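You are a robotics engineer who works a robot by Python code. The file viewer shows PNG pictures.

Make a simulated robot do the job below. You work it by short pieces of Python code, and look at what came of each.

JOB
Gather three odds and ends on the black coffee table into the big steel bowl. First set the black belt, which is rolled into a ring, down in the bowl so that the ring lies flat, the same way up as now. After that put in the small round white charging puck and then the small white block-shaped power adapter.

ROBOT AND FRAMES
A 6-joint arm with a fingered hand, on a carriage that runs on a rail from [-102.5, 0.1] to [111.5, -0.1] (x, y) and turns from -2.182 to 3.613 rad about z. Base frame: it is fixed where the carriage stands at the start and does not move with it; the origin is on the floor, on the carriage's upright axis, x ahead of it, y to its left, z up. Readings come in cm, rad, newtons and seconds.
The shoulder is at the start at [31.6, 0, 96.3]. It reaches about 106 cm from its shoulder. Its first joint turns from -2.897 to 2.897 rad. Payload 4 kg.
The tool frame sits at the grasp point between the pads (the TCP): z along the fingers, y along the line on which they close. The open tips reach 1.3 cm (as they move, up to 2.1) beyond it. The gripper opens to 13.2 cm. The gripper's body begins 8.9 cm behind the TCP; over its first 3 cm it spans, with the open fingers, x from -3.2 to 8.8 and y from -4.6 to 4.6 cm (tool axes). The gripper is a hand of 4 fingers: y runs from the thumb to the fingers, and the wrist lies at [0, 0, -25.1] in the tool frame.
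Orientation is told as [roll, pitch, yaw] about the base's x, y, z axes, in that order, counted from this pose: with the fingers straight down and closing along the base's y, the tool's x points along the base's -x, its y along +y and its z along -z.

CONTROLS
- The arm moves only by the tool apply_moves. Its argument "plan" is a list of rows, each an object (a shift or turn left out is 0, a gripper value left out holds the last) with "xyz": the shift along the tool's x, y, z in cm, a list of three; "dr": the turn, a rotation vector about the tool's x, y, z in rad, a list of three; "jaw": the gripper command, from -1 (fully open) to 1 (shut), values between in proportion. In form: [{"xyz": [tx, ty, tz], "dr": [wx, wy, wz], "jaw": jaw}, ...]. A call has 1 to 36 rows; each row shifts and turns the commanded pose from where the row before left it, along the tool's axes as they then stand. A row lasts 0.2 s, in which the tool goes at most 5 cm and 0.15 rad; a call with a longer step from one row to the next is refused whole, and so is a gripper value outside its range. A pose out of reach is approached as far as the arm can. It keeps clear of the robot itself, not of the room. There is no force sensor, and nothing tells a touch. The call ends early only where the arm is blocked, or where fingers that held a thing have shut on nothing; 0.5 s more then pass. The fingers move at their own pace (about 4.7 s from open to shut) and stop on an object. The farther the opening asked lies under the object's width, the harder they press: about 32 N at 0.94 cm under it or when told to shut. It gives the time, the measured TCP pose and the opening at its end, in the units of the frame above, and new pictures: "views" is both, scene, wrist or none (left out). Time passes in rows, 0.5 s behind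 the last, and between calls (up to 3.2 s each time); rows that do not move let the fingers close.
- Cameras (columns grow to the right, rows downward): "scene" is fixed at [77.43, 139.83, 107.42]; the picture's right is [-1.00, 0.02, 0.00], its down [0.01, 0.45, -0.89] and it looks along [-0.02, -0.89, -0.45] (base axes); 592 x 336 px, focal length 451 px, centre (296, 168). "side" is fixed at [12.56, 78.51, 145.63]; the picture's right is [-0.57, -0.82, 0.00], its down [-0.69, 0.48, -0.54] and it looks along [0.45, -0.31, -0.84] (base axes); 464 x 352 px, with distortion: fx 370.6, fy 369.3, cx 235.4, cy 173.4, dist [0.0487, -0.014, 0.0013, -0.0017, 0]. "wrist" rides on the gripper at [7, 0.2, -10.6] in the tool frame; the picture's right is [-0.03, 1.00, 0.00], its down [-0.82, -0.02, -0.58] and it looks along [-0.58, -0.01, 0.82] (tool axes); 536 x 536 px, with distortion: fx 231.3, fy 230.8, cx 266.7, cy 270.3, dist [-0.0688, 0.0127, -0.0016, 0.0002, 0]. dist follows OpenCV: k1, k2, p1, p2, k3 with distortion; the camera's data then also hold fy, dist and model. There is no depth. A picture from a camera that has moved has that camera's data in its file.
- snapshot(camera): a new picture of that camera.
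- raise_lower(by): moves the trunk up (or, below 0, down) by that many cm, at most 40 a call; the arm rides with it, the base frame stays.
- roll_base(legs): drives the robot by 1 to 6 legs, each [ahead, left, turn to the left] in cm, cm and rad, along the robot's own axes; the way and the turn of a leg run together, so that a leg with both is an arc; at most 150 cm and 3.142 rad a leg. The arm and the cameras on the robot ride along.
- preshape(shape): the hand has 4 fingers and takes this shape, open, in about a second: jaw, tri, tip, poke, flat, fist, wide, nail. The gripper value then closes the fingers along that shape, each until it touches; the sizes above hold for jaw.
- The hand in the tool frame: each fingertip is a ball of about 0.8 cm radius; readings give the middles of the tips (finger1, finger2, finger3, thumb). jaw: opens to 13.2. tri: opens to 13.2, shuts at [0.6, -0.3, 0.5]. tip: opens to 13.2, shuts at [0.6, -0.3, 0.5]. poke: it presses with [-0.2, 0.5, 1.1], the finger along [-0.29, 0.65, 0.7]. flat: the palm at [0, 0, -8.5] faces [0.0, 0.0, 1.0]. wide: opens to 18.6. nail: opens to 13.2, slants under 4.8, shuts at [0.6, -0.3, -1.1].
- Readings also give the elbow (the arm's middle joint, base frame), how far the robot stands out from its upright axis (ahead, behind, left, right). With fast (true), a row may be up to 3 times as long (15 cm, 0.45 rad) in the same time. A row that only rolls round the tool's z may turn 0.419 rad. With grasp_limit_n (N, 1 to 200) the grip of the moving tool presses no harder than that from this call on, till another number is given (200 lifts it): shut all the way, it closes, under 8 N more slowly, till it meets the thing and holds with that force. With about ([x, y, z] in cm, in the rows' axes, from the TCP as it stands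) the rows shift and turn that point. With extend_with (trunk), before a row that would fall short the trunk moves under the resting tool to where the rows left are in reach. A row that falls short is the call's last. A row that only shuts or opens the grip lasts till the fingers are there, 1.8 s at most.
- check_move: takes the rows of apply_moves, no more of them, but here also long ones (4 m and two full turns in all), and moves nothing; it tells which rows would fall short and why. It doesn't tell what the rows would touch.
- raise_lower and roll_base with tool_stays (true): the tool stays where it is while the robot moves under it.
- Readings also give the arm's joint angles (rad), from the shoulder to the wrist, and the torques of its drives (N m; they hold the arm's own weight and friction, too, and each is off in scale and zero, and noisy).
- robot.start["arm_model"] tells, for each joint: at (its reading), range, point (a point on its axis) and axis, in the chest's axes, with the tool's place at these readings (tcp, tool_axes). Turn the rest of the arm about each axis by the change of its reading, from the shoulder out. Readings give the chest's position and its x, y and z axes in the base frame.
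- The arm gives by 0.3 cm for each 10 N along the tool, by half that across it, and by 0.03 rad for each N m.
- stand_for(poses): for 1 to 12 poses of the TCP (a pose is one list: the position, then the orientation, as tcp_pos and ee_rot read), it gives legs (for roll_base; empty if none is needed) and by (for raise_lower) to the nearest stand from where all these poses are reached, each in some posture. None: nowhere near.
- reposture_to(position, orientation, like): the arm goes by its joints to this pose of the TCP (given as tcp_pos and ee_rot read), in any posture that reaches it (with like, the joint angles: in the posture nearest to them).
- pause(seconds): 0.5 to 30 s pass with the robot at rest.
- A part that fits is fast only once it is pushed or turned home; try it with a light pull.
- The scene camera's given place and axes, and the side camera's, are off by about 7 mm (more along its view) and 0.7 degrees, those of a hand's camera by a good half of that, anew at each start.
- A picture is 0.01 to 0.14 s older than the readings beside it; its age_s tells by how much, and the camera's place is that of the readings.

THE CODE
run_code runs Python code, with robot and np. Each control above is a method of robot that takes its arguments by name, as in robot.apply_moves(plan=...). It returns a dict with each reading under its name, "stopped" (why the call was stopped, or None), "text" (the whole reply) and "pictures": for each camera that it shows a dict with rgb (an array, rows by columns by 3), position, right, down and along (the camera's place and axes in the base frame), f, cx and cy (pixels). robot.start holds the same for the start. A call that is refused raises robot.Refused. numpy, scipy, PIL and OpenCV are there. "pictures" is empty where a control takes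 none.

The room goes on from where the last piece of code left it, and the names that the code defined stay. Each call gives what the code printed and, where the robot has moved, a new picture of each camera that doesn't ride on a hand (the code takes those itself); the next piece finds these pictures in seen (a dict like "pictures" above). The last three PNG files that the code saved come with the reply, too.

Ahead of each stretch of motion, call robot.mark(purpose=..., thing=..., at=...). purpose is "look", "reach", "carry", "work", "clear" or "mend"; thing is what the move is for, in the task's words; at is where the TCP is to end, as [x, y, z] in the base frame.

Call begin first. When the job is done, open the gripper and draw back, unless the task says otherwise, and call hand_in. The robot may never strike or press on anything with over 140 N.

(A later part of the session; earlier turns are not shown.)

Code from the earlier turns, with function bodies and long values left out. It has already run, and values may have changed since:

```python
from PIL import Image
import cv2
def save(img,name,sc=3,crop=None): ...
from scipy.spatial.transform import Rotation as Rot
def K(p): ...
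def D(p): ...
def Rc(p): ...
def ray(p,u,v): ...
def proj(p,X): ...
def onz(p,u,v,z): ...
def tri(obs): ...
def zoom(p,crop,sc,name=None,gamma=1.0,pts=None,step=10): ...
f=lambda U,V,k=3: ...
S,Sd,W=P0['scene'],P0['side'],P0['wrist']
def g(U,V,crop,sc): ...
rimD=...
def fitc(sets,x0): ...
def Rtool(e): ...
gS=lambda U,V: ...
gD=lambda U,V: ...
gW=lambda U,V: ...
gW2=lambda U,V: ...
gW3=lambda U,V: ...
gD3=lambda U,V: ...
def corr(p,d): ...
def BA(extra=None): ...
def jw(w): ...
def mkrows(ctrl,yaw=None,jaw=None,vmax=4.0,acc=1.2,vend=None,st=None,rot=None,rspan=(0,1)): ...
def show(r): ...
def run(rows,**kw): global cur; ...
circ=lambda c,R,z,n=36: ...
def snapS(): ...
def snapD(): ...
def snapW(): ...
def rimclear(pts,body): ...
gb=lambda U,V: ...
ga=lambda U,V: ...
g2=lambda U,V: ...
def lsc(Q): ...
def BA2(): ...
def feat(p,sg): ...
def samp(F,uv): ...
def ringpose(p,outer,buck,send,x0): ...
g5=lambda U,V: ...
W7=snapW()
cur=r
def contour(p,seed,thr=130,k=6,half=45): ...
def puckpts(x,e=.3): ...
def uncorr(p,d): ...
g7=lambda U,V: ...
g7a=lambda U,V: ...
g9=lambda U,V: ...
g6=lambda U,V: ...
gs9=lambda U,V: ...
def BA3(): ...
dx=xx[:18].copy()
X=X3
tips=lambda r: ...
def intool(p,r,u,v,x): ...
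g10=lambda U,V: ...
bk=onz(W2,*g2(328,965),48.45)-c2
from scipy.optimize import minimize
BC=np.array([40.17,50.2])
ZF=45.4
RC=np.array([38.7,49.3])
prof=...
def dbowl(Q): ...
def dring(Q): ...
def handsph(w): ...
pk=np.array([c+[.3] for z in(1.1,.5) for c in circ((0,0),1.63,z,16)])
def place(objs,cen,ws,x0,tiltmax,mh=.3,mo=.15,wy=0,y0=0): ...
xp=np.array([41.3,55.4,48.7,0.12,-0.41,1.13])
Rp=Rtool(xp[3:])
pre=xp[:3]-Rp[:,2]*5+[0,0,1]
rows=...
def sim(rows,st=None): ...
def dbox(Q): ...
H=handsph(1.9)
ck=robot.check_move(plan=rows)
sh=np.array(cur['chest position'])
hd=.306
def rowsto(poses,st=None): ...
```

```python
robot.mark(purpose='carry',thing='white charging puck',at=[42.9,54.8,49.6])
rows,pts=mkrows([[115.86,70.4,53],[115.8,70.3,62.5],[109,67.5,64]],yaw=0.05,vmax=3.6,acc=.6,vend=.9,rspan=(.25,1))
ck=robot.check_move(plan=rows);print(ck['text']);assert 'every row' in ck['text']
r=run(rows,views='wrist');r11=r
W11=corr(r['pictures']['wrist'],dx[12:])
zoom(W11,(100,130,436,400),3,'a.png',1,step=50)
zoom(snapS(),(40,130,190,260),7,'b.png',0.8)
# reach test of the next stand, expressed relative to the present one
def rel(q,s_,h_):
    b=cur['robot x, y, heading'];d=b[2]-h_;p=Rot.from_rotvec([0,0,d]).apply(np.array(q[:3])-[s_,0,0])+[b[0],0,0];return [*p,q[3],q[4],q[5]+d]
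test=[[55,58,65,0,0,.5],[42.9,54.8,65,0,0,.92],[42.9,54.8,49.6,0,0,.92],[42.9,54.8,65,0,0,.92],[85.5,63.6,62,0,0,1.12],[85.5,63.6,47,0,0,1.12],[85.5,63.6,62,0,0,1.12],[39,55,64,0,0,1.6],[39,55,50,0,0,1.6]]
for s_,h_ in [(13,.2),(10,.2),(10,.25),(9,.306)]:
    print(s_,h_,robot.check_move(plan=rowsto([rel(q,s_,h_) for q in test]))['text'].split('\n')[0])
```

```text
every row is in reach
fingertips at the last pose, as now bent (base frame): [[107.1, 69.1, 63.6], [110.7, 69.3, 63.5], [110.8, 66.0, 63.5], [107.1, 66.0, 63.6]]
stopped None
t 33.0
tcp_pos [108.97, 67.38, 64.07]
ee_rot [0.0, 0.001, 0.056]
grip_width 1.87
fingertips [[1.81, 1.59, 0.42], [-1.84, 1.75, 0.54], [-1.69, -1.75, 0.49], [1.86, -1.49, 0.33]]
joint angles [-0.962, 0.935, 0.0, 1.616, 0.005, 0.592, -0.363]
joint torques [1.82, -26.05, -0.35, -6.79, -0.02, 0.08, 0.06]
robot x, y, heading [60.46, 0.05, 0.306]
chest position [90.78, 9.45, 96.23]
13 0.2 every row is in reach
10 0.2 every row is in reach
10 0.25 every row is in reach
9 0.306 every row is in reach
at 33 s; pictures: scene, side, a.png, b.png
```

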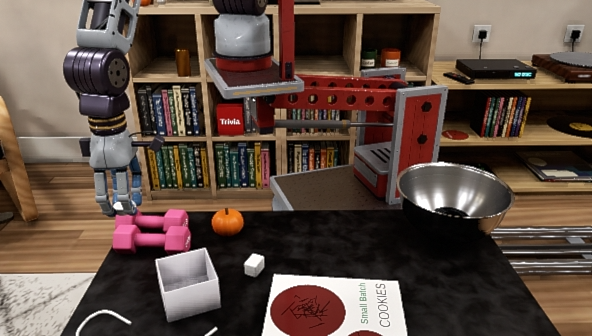

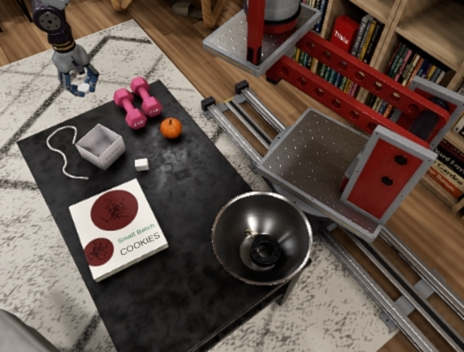

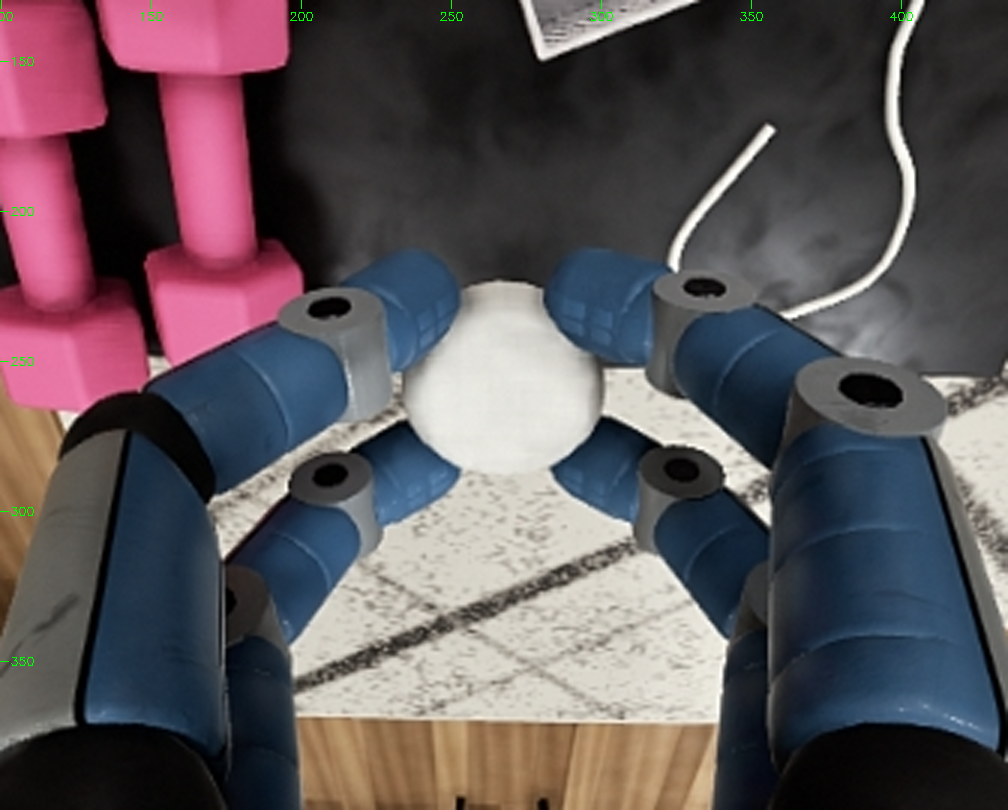

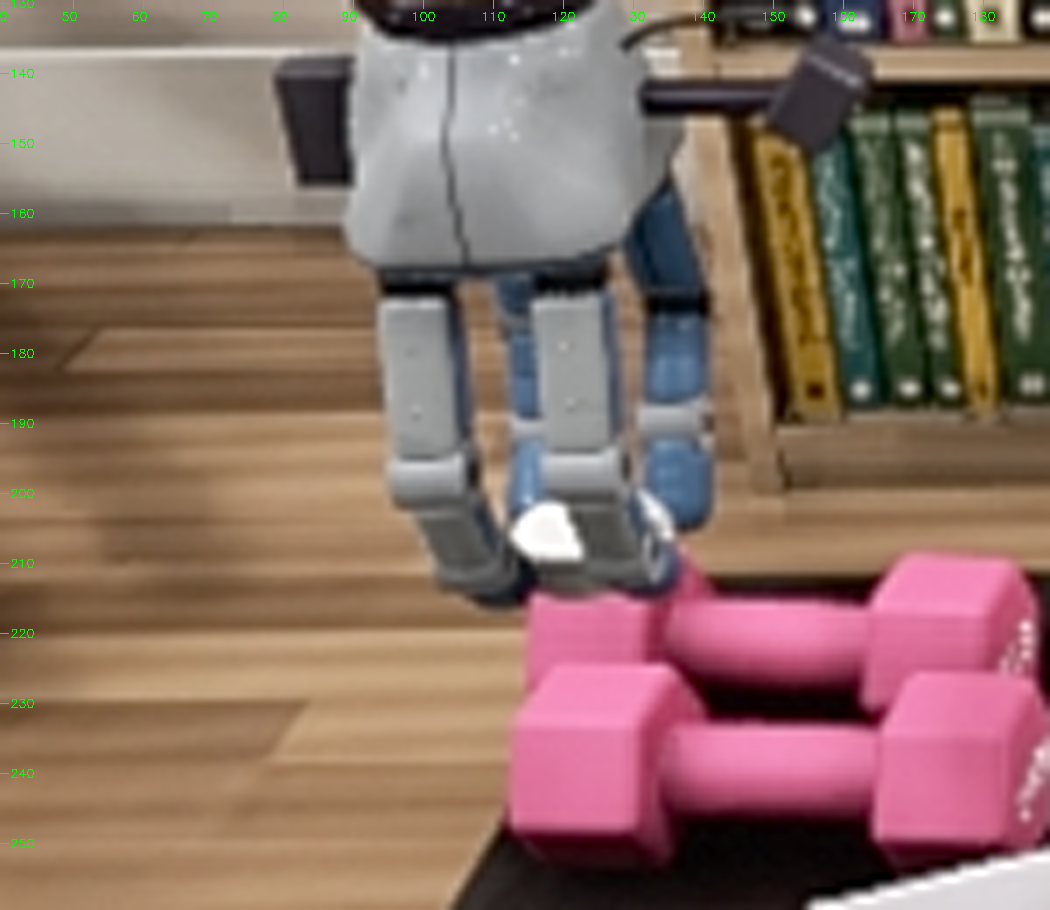

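```python
robot.mark(purpose='carry',thing='white charging puck',at=[42.9,54.8,49.6])
r=robot.roll_base(legs=[[-47.9,12.38,-0.106]]);cur=r;show(r)
assert r['stopped'] is None and r['grip_width']>1.5
rows,pts=mkrows([[43.5,54.8,66],[42.9,54.7,56]],yaw=.92,vmax=4,acc=.9,rspan=(0,.95))
for p,R in sim(rows):
    Q=p+H[:,:3]@R.T;c_=(dbowl(Q)-H[:,3]).min();print(p.round(1),c_.round(1));assert c_>2
ck=robot.check_move(plan=rows);print(ck['text']);assert 'every row' in ck['text']
r=run(rows,views='wrist');r12=r
W12=corr(r['pictures']['wrist'],dx[12:])
zoom(W12,(0,0,536,536),2,'a.png',0.8,pts=circ(BC,13.05,57.5)+circ(BC,5.5,45.45)+circ(RC,4.2,49),step=50)
```

```text
stopped None
t 36.5
tcp_pos [66.31, 62.08, 63.93]
ee_rot [-0.002, -0.004, -0.05]
grip_width 1.88
fingertips [[1.84, 1.61, 0.46], [-1.84, 1.75, 0.54], [-1.78, -1.59, 0.47], [1.86, -1.49, 0.33]]
joint angles [-0.963, 0.937, 0.0, 1.614, -0.009, 0.59, -0.349]
joint torques [1.08, -26.56, -0.39, -6.38, -0.12, 0.04, 0.1]
robot x, y, heading [11.29, -0.24, 0.206]
chest position [42.18, 6.28, 96.27]
[66.3 62.1 63.9] 13.6
[65.9 61.9 64. ] 13.2
[64.6 61.5 64.1] 12.2
[62.6 60.9 64.2] 10.5
[59.7 60.  64.3] 8.3
[56.3 58.9 64.2] 6.1
[52.8 57.8 63.9] 5.0
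[49.4 56.7 63.1] 4.3
[46.3 55.7 61.7] 3.2
[44.1 55.1 59.7] 3.2
[43.2 54.8 57.8] 2.9
[42.9 54.7 56.5] 2.8
[42.9 54.7 56. ] 2.7
every row is in reach
fingertips at the last pose, as now bent (base frame): [[40.5, 54.3, 55.6], [42.6, 57.2, 55.6], [45.3, 55.2, 55.6], [42.9, 52.4, 55.7]]
stopped None
t 39.4
tcp_pos [42.89, 54.76, 56.09]
ee_rot [0.001, 0.001, 0.916]
grip_width 1.87
fingertips [[1.88, 1.5, 0.57], [-1.84, 1.75, 0.54], [-1.76, -1.7, 0.51], [1.86, -1.49, 0.33]]
joint angles [-1.353, 0.962, 0.0, 1.977, 0.005, 0.201, -0.937]
joint torques [1.55, -24.13, -0.25, -3.1, -0.04, -0.04, 0.07]
robot x, y, heading [11.28, -0.24, 0.206]
chest position [42.18, 6.28, 96.27]
at 39 s; pictures: scene, side, a.png
```

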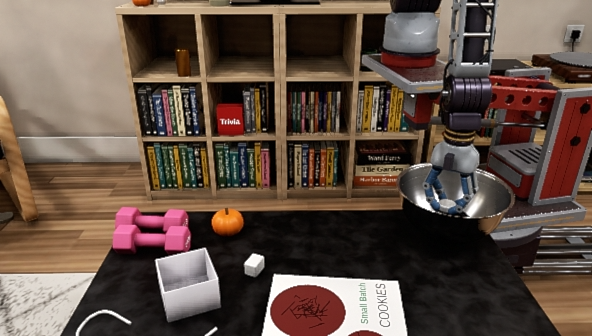

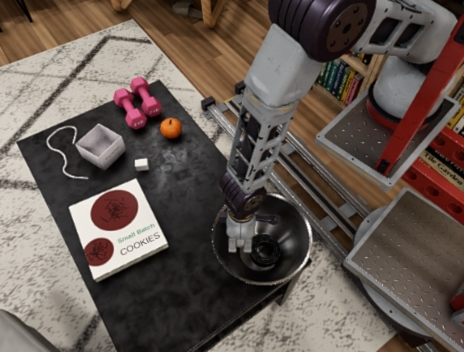

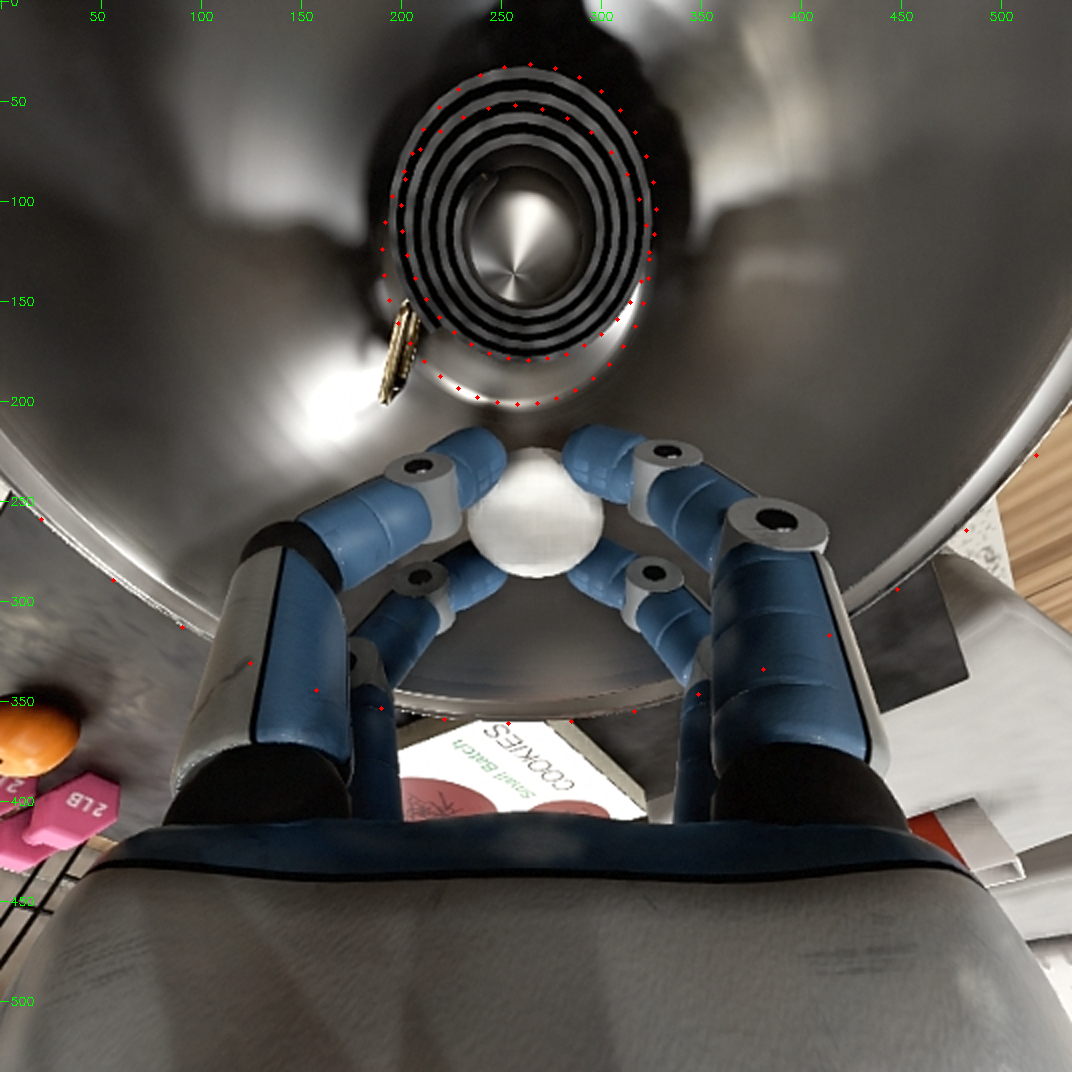

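```python
print(onz(W12,*f(514,273,2),45.45))
o12=[f(U,V,2) for U,V in [(389,215),(425,110),(522,65),(615,105),(652,210),(620,312),(525,360),(410,297)]]
x12=ringpose(W12,o12,f(385,400,2),f(433,334,2),[38.7,49,49.2,0,0,.1]);print(x12[:3]+Rot.from_rotvec(x12[3:]).apply(bk))
BC=onz(W12,*f(514,273,2),45.45)[:2];RC=x12[:2]
x,c,m=place(pk,np.array([0,0,.8]),(1.9,3.3),[42.9,54.8,50,0,0,.92],.005,mh=.2,mo=.1);print(x.round(2),c,m);xq=x
```

```text
[40.17808614 50.08683027 45.45      ]
[38.954 49.38  49.761 -0.241  0.071  0.095] tilt 14.4 [0.059 0.242 0.969]
[38.806 49.161 49.018  0.018 -0.089  0.118] tilt 5.2 [-0.088 -0.024  0.996]
rms 0.27606623857066087
[46.4738296  50.02017028 49.7641174 ]
[42.84 54.66 49.43  0.   -0.    0.94] [42.84045689 54.66040088 48.6259672 ] -1.3529279918600423e-08
at 39 s; pictures: none, as the robot has not moved
```

```python
robot.mark(purpose='carry',thing='white charging puck',at=[42.85,54.66,49.4])
rows,pts=mkrows([[42.87,54.7,52],[42.87,54.7,49.45]],vmax=2.2,acc=.9,vend=.45)
rows+=[{'jaw':jw(3.4)}]
ck=robot.check_move(plan=rows);assert 'every row' in ck['text']
r=run(rows,views='wrist');r13=r
W13=corr(r['pictures']['wrist'],dx[12:])
zoom(W13,(0,0,536,536),2,'a.png',0.8,pts=circ(BC,5.5,45.45)+circ(RC,4.2,49),step=50)
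```

```text
stopped None
t 42.2
tcp_pos [42.9, 54.71, 49.47]
ee_rot [0.003, -0.001, 0.915]
grip_width 3.72
fingertips [[1.73, 2.54, 0.43], [-1.77, 2.75, 0.43], [-1.82, -2.61, 0.42], [1.9, -2.57, 0.51]]
joint angles [-1.354, 1.114, 0.0, 1.906, 0.012, 0.12, -0.942]
joint torques [1.21, -24.92, -0.56, -3.2, -0.04, -0.44, 0.1]
robot x, y, heading [11.28, -0.24, 0.206]
chest position [42.18, 6.27, 96.27]
at 42 s; pictures: scene, side, a.png
```

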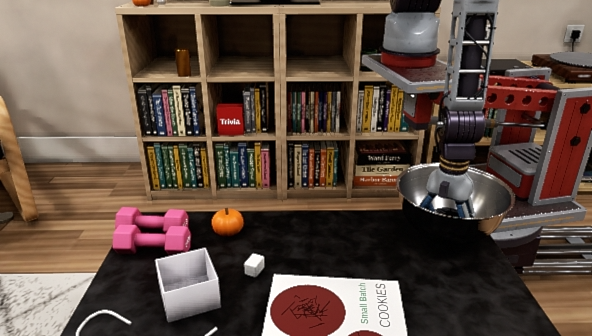

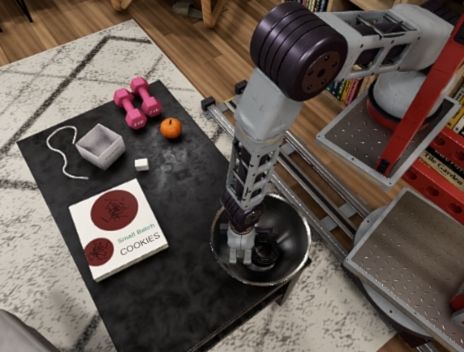

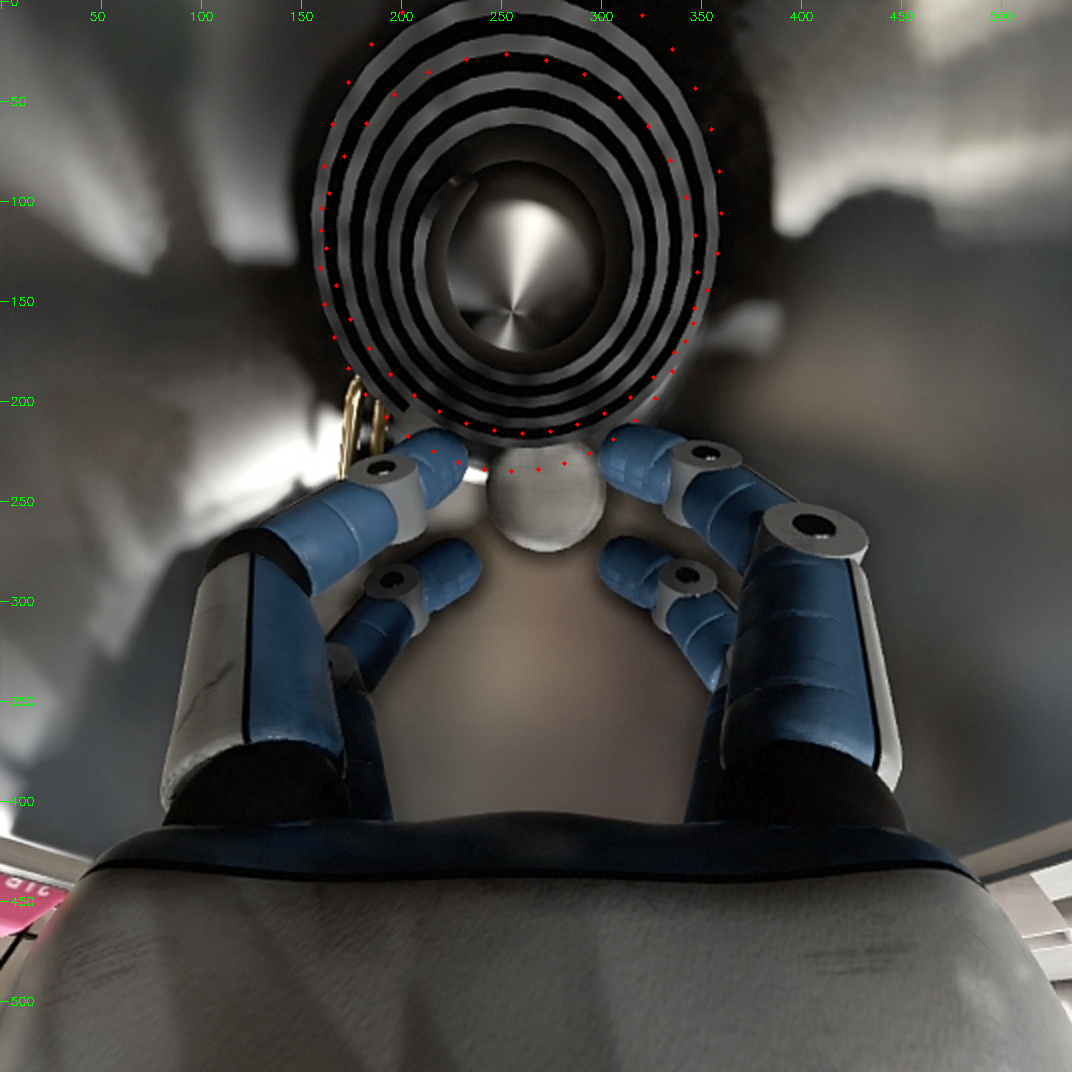

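```python
c7=contour(W7,(310,161),200,half=30);Q=np.array([onz(W7,u,v,47.75)[:2] for u,v in c7[::3]],np.float32);print(cv2.minAreaRect(Q))
robot.mark(purpose='reach',thing='white power adapter',at=[85.55,63.6,47.55])
rows,pts=mkrows([[42.7,54.4,56],[43.5,54.5,65.5],[80,62.5,65],[85.5,63.6,60],[85.5,63.6,53.5]],yaw=1.125,vmax=4.4,acc=.9,rspan=(.2,.9))
for w_ in rows[7:]: w_['jaw']=jw(4.3)
H=handsph(3.7)
for p,R in sim(rows):
    Q=p+H[:,:3]@R.T;print(p.round(1),(dbowl(Q)-H[:,3]).min().round(1),(dbox(Q)-H[:,3]).min().round(1))
ck=robot.check_move(plan=rows);print(ck['text']);assert 'every row' in ck['text']
r=run(rows,views='wrist');r14=r
W14=corr(r['pictures']['wrist'],dx[12:])
zoom(W14,(0,0,536,536),2,'a.png',0.9,pts=[X[n] for n in('ad1','ad2','ad3','ad4','book1','boxA','boxB','boxAb','boxBb')],step=50)
zoom(snapD(),(190,170,330,300),7,'b.png',0.6)
```

```text
((85.37310028076172, 63.668212890625), (3.8343496322631836, 2.703930377960205), 65.1869888305664)
[42.9 54.7 49.5] 0.1 45.0
[42.9 54.7 50. ] 0.4 45.0
[42.9 54.6 51.3] 1.1 45.1
[42.8 54.6 53.4] 1.8 45.4
[42.9 54.5 56.4] 2.6 45.8
[43.1 54.4 60.1] 4.0 46.4
[45.3 54.9 63.3] 5.0 44.9
[49.2 55.8 64.5] 5.7 41.3
[53.3 56.7 65. ] 6.2 37.6
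[57.4 57.6 65.2] 6.9 33.8
[61.6 58.5 65.3] 9.2 30.0
[65.7 59.4 65.2] 12.3 26.3
[69.8 60.3 65. ] 15.7 22.7
[73.9 61.2 64.7] 19.2 19.1
[78.  62.  64.2] 22.8 15.7
[81.9 62.9 63. ] 26.3 12.2
[84.3 63.4 60.2] 28.0 8.6
[85.2 63.5 57.4] 28.2 6.0
[85.4 63.6 55.3] 28.3 4.5
[85.5 63.6 54. ] 28.2 3.9
[85.5 63.6 53.5] 28.2 3.7
every row is in reach
fingertips at the last pose, as now bent (base frame): [[82.4, 63.3, 53.0], [83.7, 66.6, 53.0], [88.5, 64.4, 53.1], [87.0, 61.0, 53.1]]
stopped None
t 46.7
tcp_pos [85.42, 63.82, 53.47]
ee_rot [-0.003, -0.001, 1.129]
grip_width 4.32
fingertips [[1.79, 2.87, 0.51], [-1.79, 2.94, 0.42], [-1.84, -2.93, 0.57], [1.91, -2.9, 0.49]]
joint angles [-0.726, 1.339, 0.0, 1.007, -0.003, 0.794, -1.77]
joint torques [1.33, -31.1, -0.42, -7.72, -0.19, -0.03, 0.09]
robot x, y, heading [11.28, -0.24, 0.206]
chest position [42.18, 6.28, 96.27]
at 47 s; pictures: scene, side, a.png, b.png
```

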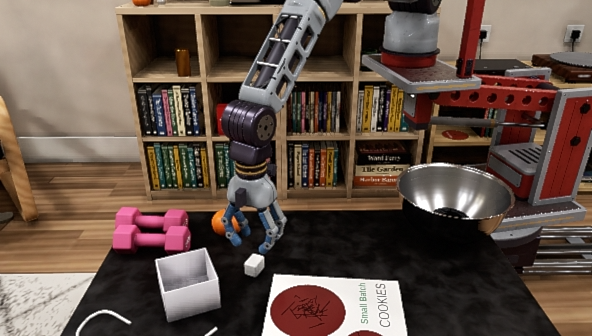

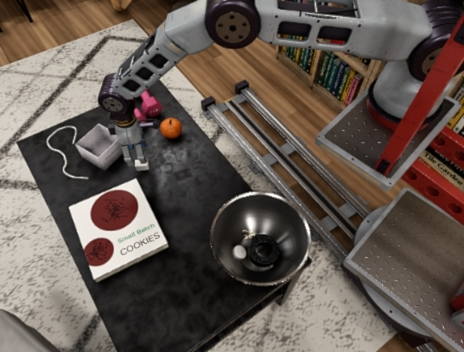

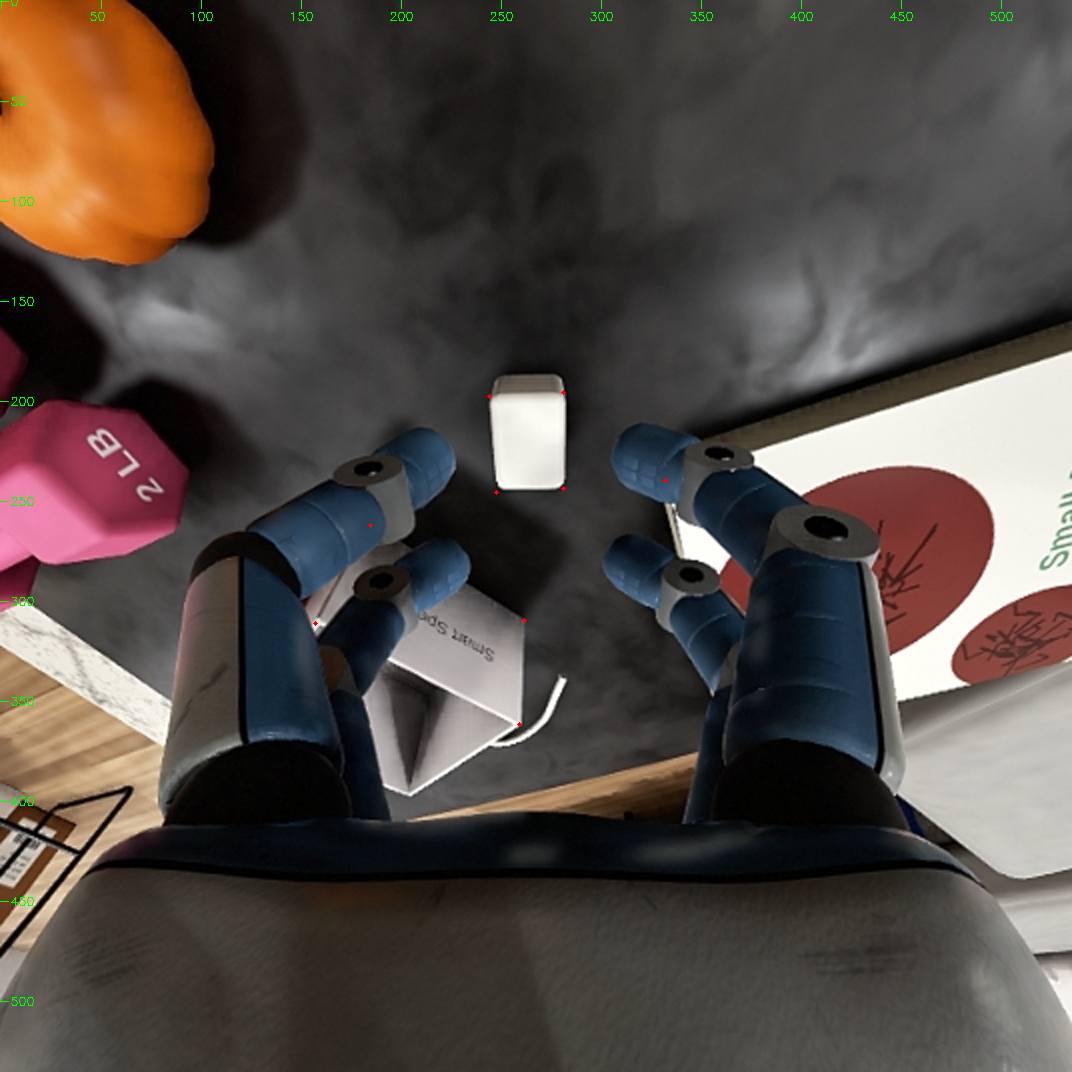

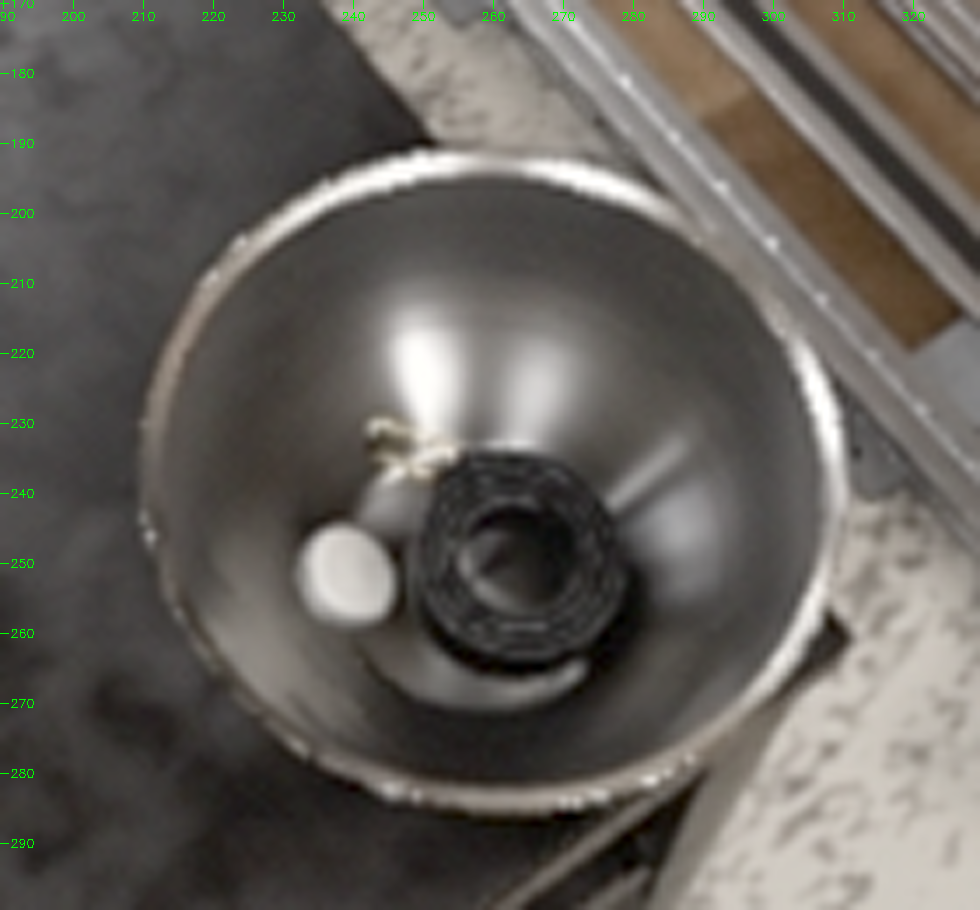

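```python
c14=contour(W14,(264,220),185,half=35);Q=np.array([onz(W14,u,v,47.8)[:2] for u,v in c14[::3]],np.float32);rc=cv2.minAreaRect(Q);print(rc)
ac=np.array(rc[0]);assert np.linalg.norm(ac-[85.55,63.55])<.4
robot.mark(purpose='reach',thing='white power adapter',at=[*ac.round(2).tolist(),47.5])
rows,pts=mkrows([[*ac,51],[*ac,47.5]],vmax=2.2,acc=.9,vend=.5)
rows+=[{'jaw':1}]
ck=robot.check_move(plan=rows);assert 'every row' in ck['text']
r=run(rows,views='wrist',grasp_limit_n=9);r15=r
W15=corr(r['pictures']['wrist'],dx[12:])
zoom(W15,(100,130,436,400),3,'a.png',1,step=50)
zoom(snapS(),(200,200,320,300),8,'b.png',0.7)
D15=snapD()
```

```text
((85.58557891845703, 63.616764068603516), (3.8696823120117188, 2.7175724506378174), 64.32437133789062)
stopped None
t 49.8
tcp_pos [85.53, 63.62, 47.49]
ee_rot [-0.003, -0.001, 1.129]
grip_width 2.56
fingertips [[1.84, 1.9, 0.55], [-1.78, 2.06, 0.47], [-1.79, -1.99, 0.41], [1.91, -1.94, 0.43]]
joint angles [-0.723, 1.468, 0.0, 0.895, -0.003, 0.777, -1.773]
joint torques [1.23, -31.71, -0.29, -7.42, -0.15, -0.04, 0.12]
robot x, y, heading [11.28, -0.24, 0.206]
chest position [42.18, 6.28, 96.27]
at 50 s; pictures: scene, side, a.png, b.png
```

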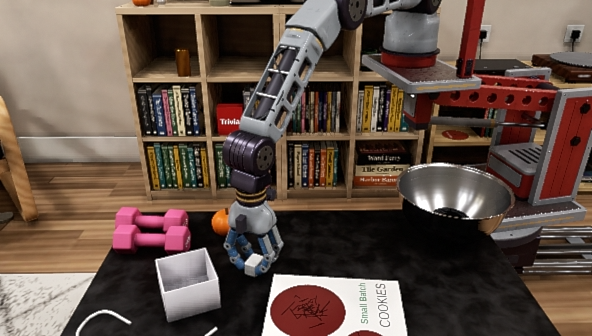

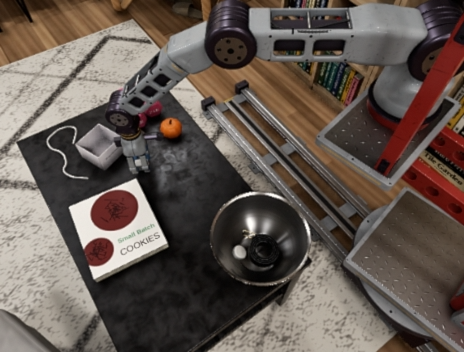

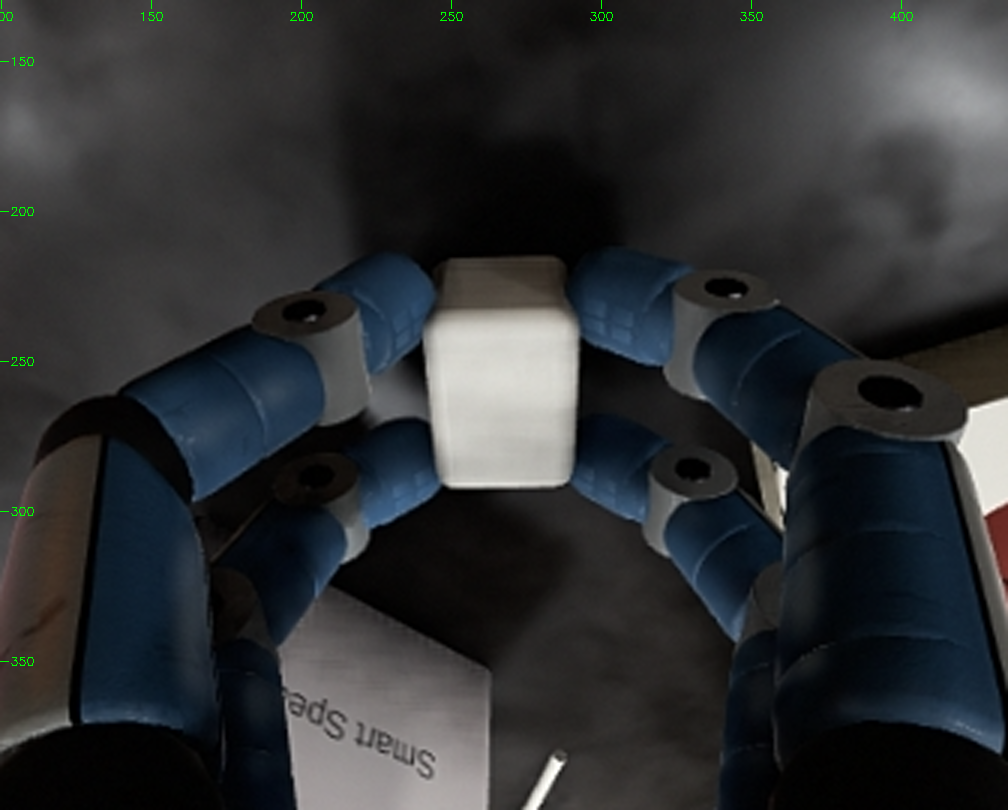

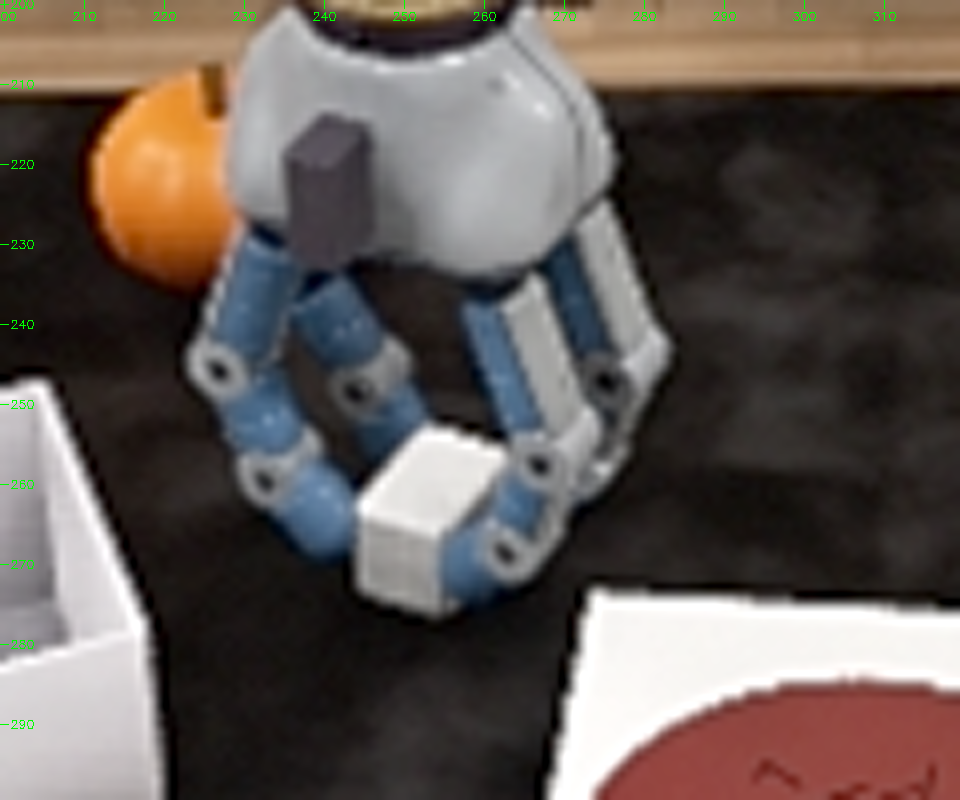

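```python
gd=lambda U,V:g(U,V,(190,170),7)
rD15=[gd(U,V) for U,V in [(139,460),(195,280),(320,180),(470,150),(640,183),(770,285),(848,460),(815,630),(690,765),(520,815),(385,797),(250,710),(165,590)]]
b_new=lsc(np.array([onz(D15,u,v,57.5) for u,v in rD15]));b_old=lsc(np.array([onz(D15,u,v,57.5) for u,v in rimD]));print(b_new,b_old,onz(W13,*f(512,314,2),45.45))
print('ring',onz(D15,*gd(522,555),49.0),'puck',tri([(D15,*gd(346,572)),(W13,*f(547,495,2))]))
BC=(b_new[0]-b_old[0]+[40.34,49.93]+onz(W13,*f(512,314,2),45.45)[:2])/2;RC=BC+[-1.37,-.9];PC=tri([(D15,*gd(346,572)),(W13,*f(547,495,2))])[0];print(BC,RC,PC)
dring0=dring
def dring(Q):
    e=(PC[:2]-BC)/np.linalg.norm(PC[:2]-BC);n=np.r_[-e*np.sin(.45),np.cos(.45)]
    h=(Q-PC)@n;a=np.linalg.norm(Q-PC-h[:,None]*n,axis=1)-1.95
    return np.minimum(dring0(Q),np.hypot(np.maximum(a,0),np.maximum(h,0))+np.minimum(np.maximum(a,h),0))
ad=np.array([[a,b,c,.3] for a in(-1.64,-.8,0,.8,1.64) for b in(-1.06,0,1.06) for c in(2.1,1,-.1)])
for ph,yw in [(1.7,1.7),(1.9,1.9),(1.8,1.2),(1.8,.3),(-.9,-.9),(-.9,.7),(2.2,2.2)]:
    x,c,m=place(ad,np.array([0,0,1.]),(2.5,3.4),[*(BC+6*np.array([np.cos(ph),np.sin(ph)])),51.5,0,0,yw],.005,mh=.4,mo=.1)
    d=c[:2]-BC;print(ph,yw,x.round(2),'bottom',(c[2]-1.4-ZF).round(2),'r',np.linalg.norm(d).round(2),'phi',np.degrees(np.arctan2(d[1],d[0])).round(),round(m,2))
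```

```text
(array([40.42360422, 50.39730125]), np.float64(13.116441154529536)) (array([40.39716643, 49.93662466]), np.float64(13.122734756602329)) [40.2943694  50.36850954 45.45      ]
ring [39.01271281 49.31324197 49.        ] puck (array([42.82, 55.04, 47.32]), [0.1, 0.1])
[40.3304036  50.37959306] [38.9604036  49.47959306] [42.82 55.04 47.32]
1.7 1.7 [40.98 55.93 50.3  -0.   -0.    1.27] bottom 2.5 r 5.59 phi 83.0 -0.0
1.9 1.9 [40.99 56.35 50.35  0.   -0.    1.46] bottom 2.55 r 6.01 phi 84.0 -0.0
1.8 1.2 [40.99 56.35 50.35  0.   -0.    1.46] bottom 2.55 r 6.01 phi 84.0 -0.0
1.8 0.3 [40.6  55.18 50.94 -0.    0.   -0.02] bottom 3.14 r 4.8 phi 87.0 -0.0
-0.9 -0.9 [43.93 45.13 50.88 -0.    0.   -0.97] bottom 3.08 r 6.36 phi -56.0 -0.0
-0.9 0.7 [43.25 46.53 51.7   0.   -0.    0.62] bottom 3.9 r 4.83 phi -53.0 -0.0
2.2 2.2 [40.72 56.17 50.34  0.   -0.    1.38] bottom 2.54 r 5.8 phi 86.0 -0.0
at 50 s; pictures: none, as the robot has not moved
```

```python
Hh=np.vstack([handsph(2.5),handsph(3.5)]);Hh[:,3]+=.35;O=ad.copy();O[:,3]+=.05;A=np.vstack([Hh,O])
def best_at(phs):
    res=[]
    for ph in phs:
        for rad in np.arange(5,6.8,.15):
            for yw in np.radians(ph)+np.arange(-.4,.21,.1):
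                xy=BC+rad*np.array([np.cos(np.radians(ph)),np.sin(np.radians(ph))]);B=A[:,:3]@Rtool([0,0,yw]).T;lo,hi=48.,54.
                for _ in range(8):
                    z=(lo+hi)/2;Q=B+[*xy,z]
                    if min((dbowl(Q)-A[:,3]).min(),(dring(Q)-A[:,3]).min())>0:hi=z
                    else:lo=z
                res.append([*xy,hi,yw,ph,rad])
    res=np.array(res);return res[np.argsort(res[:,2])]
for ph in(98,102,106,110):print(best_at([ph])[0].round(2))
xa=best_at([102])[0]
robot.mark(purpose='carry',thing='white power adapter',at=xa[:3].round(2).tolist())
rows,pts=mkrows([[85.53,63.62,57],[80,62.5,65.5],[xa[0]+1.5,xa[1]-.5,67.5],[xa[0],xa[1]-.3,56.5]],yaw=xa[3],vmax=4.4,acc=.7,vend=.9,rspan=(.15,.92))
for p,R in sim(rows):
    Q=p+A[:,:3]@R.T;c_=(dbowl(Q)-A[:,3]).min();print(p.round(1),c_.round(1),(dbox(Q)-A[:,3]).min().round(1));assert c_>1.2
ck=robot.check_move(plan=rows);print(ck['text']);assert 'every row' in ck['text']
r=run(rows,views='wrist');r16=r
W16=corr(r['pictures']['wrist'],dx[12:])
zoom(W16,(0,0,536,536),2,'a.png',0.8,pts=circ(BC,13.05,57.5)+circ(BC,5.5,45.45)+circ(RC,4.2,49)+[list(PC)],step=50)
```

```text
[39.47 56.52 50.53  1.71 98.    6.2 ]
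[ 39.04  56.44  50.62   1.78 102.     6.2 ]
[ 38.75  55.91  50.7    1.65 106.     5.75]
[ 38.26  56.06  50.74   1.82 110.     6.05]
[85.5 63.6 47.5] 27.1 2.3
[85.5 63.6 47.9] 27.1 2.3
[85.5 63.6 48.9] 27.2 2.5
[85.5 63.6 50.5] 27.3 2.7
[85.3 63.6 52.8] 27.4 3.3
[84.8 63.5 55.7] 27.1 4.9
[83.8 63.3 59.1] 26.6 7.7
[81.6 62.8 62.4] 25.1 11.6
[77.8 62.2 64.1] 21.9 15.3
[73.8 61.5 65.1] 18.5 18.9
[69.7 60.8 65.7] 15.2 22.4
[65.6 60.1 66.1] 12.3 25.9
[61.4 59.4 66.4] 9.7 29.6
[57.3 58.7 66.6] 7.8 33.3
[53.2 58.1 66.4] 6.5 37.1
[49.1 57.4 65.8] 5.9 40.7
[45.1 56.8 64.5] 5.0 44.1
[42.  56.4 62.5] 4.1 46.5
[40.2 56.2 60.2] 3.1 47.6
[39.4 56.1 58.2] 2.4 48.0
[39.1 56.1 57. ] 2.0 48.0
[39.  56.1 56.5] 1.8 48.0
every row is in reach
fingertips at the last pose, as now bent (base frame): [[37.5, 53.9, 56.2], [36.8, 57.4, 56.2], [40.6, 58.3, 56.2], [41.4, 54.6, 56.3]]
stopped None
t 54.4
tcp_pos [39.13, 56.03, 56.69]
ee_rot [0.008, 0.0, 1.782]
grip_width 2.46
fingertips [[1.84, 1.9, 0.55], [-1.78, 1.83, 0.47], [-1.79, -1.82, 0.65], [1.78, -1.9, 0.51]]
joint angles [-1.428, 0.956, 0.0, 1.941, 0.024, 0.246, -1.747]
joint torques [1.48, -23.14, -0.29, -3.99, -0.07, -0.01, 0.09]
robot x, y, heading [11.28, -0.24, 0.206]
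chest position [42.18, 6.28, 96.27]
at 54 s; pictures: scene, side, a.png
```

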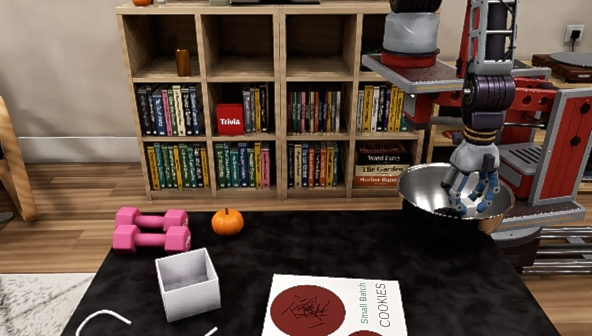

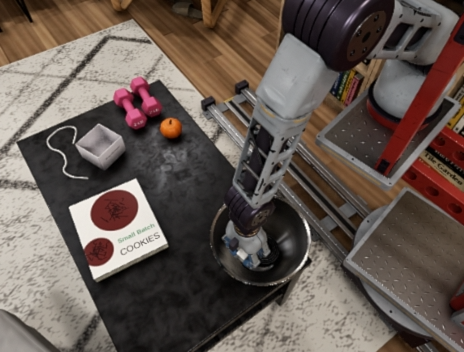

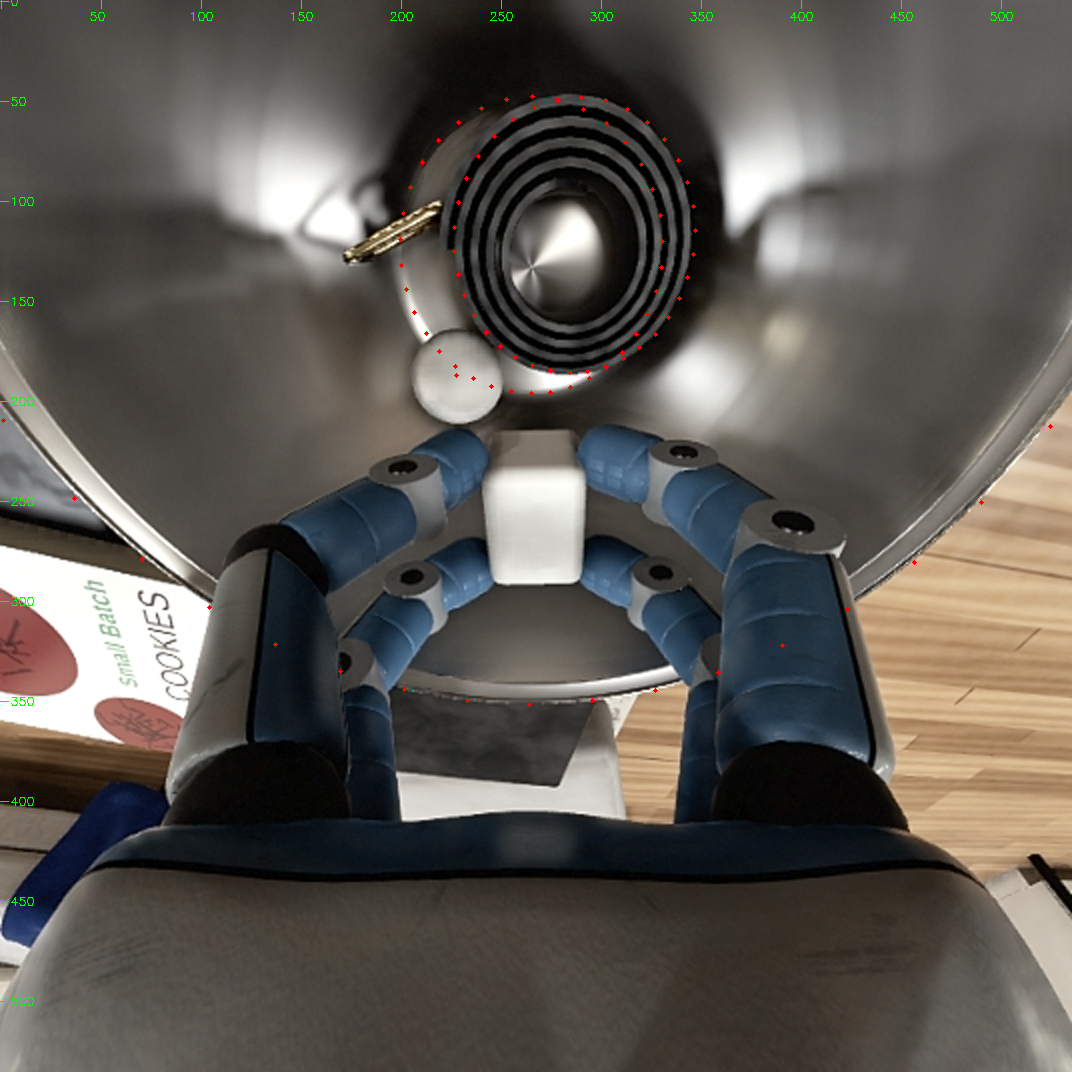

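```python
robot.mark(purpose='carry',thing='white power adapter',at=[39.05,56.35,50.55])
rows,pts=mkrows([[39.05,56.3,53.5],[39.05,56.3,50.6]],yaw=1.78,vmax=2.2,acc=.9,vend=.45)
rows+=[{'jaw':jw(3.3)}]
ck=robot.check_move(plan=rows);assert 'every row' in ck['text']
r=run(rows,views='wrist');r17=r
W17=corr(r['pictures']['wrist'],dx[12:])
zoom(W17,(0,0,536,536),2,'a.png',0.8,pts=circ(RC,4.2,49),step=50)
```

```text
stopped None
t 57.1
tcp_pos [39.03, 56.36, 50.62]
ee_rot [-0.003, -0.002, 1.783]
grip_width 3.1
fingertips [[1.78, 2.41, 0.49], [-1.79, 2.29, 0.6], [-1.85, -2.31, 0.67], [1.94, -2.28, 0.54]]
joint angles [-1.433, 1.098, 0.0, 1.868, -0.017, 0.175, -1.702]
joint torques [0.89, -24.74, -0.49, -2.74, -0.14, 0.07, 0.1]
robot x, y, heading [11.28, -0.24, 0.206]
chest position [42.18, 6.28, 96.27]
at 57 s; pictures: scene, side, a.png
```

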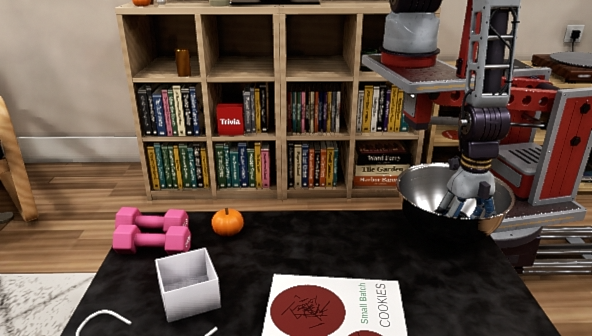

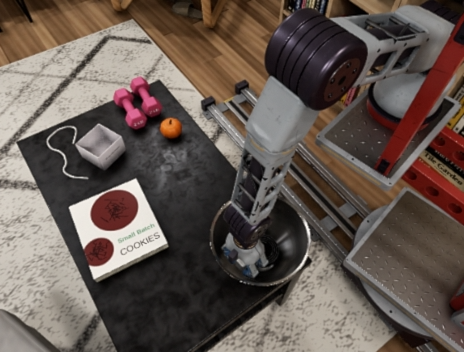

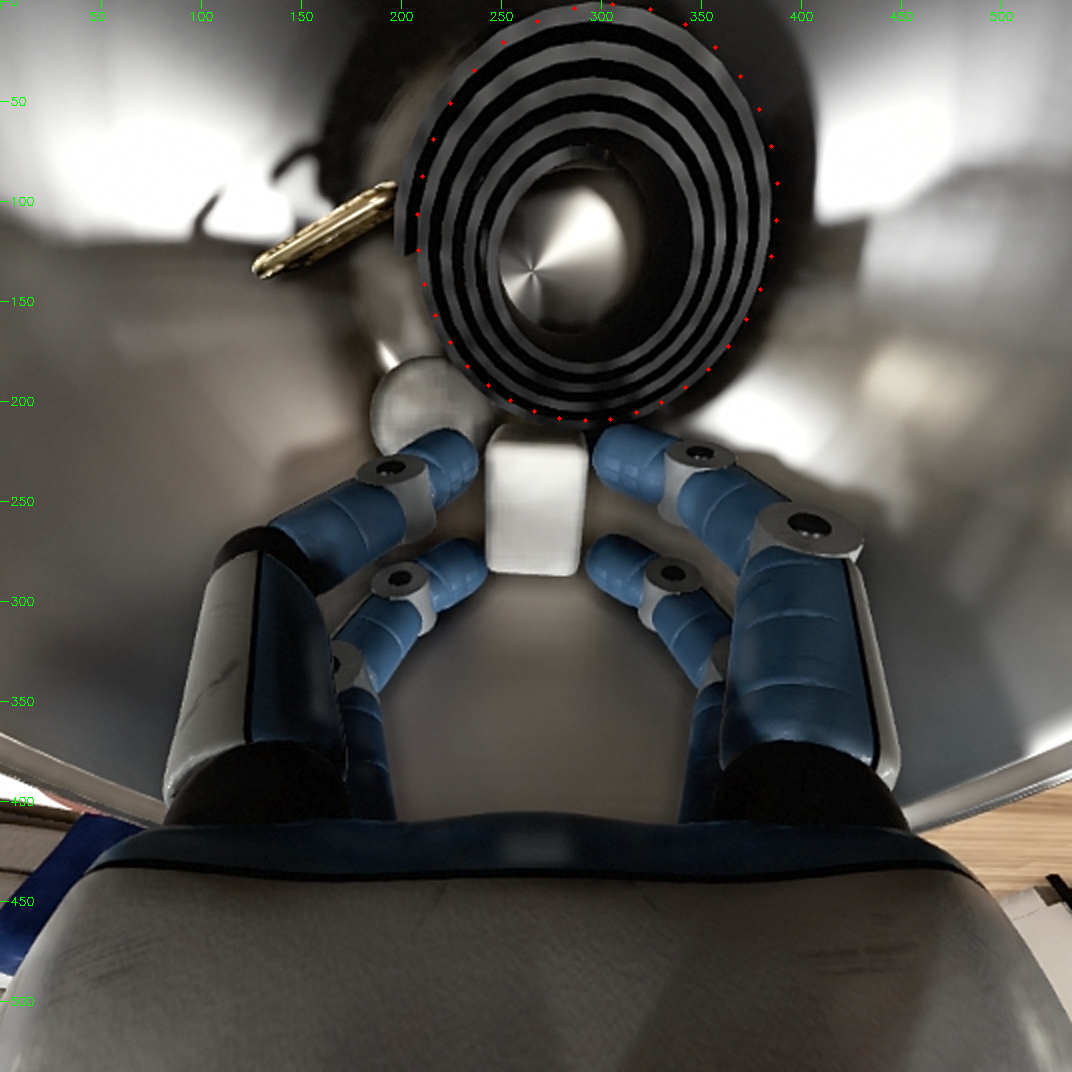

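```python
robot.mark(purpose='clear',thing='white power adapter',at=[49,55.5,75])
rows,pts=mkrows([[39.05,56.3,58],[39.6,55.8,68],[49,55.5,75]],vmax=3.6,acc=.7,vend=.9)
for w_,p in zip(rows,pts):
    if p[2]>59: w_['jaw']=-1
rows+=[{'jaw':-1}]
ck=robot.check_move(plan=rows);print(ck['text']);assert 'every row' in ck['text']
r=run(rows,views='wrist');r18=r
W18=corr(r['pictures']['wrist'],dx[12:])
zoom(W18,(0,0,536,536),2,'a.png',0.8,step=50)
D18=snapD();S18=snapS();zoom(D18,(190,170,330,300),7,'b.png',0.6)
o17=[f(U,V,2) for U,V in [(397,200),(460,65),(600,0),(725,65),(770,200),(722,355),(590,428),(455,357)]]
x17=ringpose(W17,o17,f(256,268,2),f(403,253,2),[38.9,49.4,49.1,0,0,.1])
d=np.abs(S18['rgb'].astype(int)-S['rgb']).clip(0,255).astype(np.uint8)
Image.fromarray(np.vstack([cv2.resize(d[150:],None,fx=2,fy=2),cv2.resize(S18['rgb'][150:],None,fx=2,fy=2)])).save('c.png')
```

```text
would fall short: row 9, 10, 11, 12, 13 (row 9: the arm would meet the robot's body; short by 3.1 cm and 0.0 rad; another posture of the arm reaches the last pose; with extend_with the robot looks for a place from which the rows are in reach)
fingertips at the last pose, as now bent (base frame): [[47.0, 53.3, 74.5], [46.3, 56.8, 74.4], [50.8, 57.8, 74.4], [51.6, 54.1, 74.5]]
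Traceback (most recent call last):
  File "code37", line 7, in <module>
    ck=robot.check_move(plan=rows);print(ck['text']);assert 'every row' in ck['text']
                                                            ^^^^^^^^^^^^^^^^^^^^^^^^^
AssertionError
at 57 s; pictures: scene, side
```

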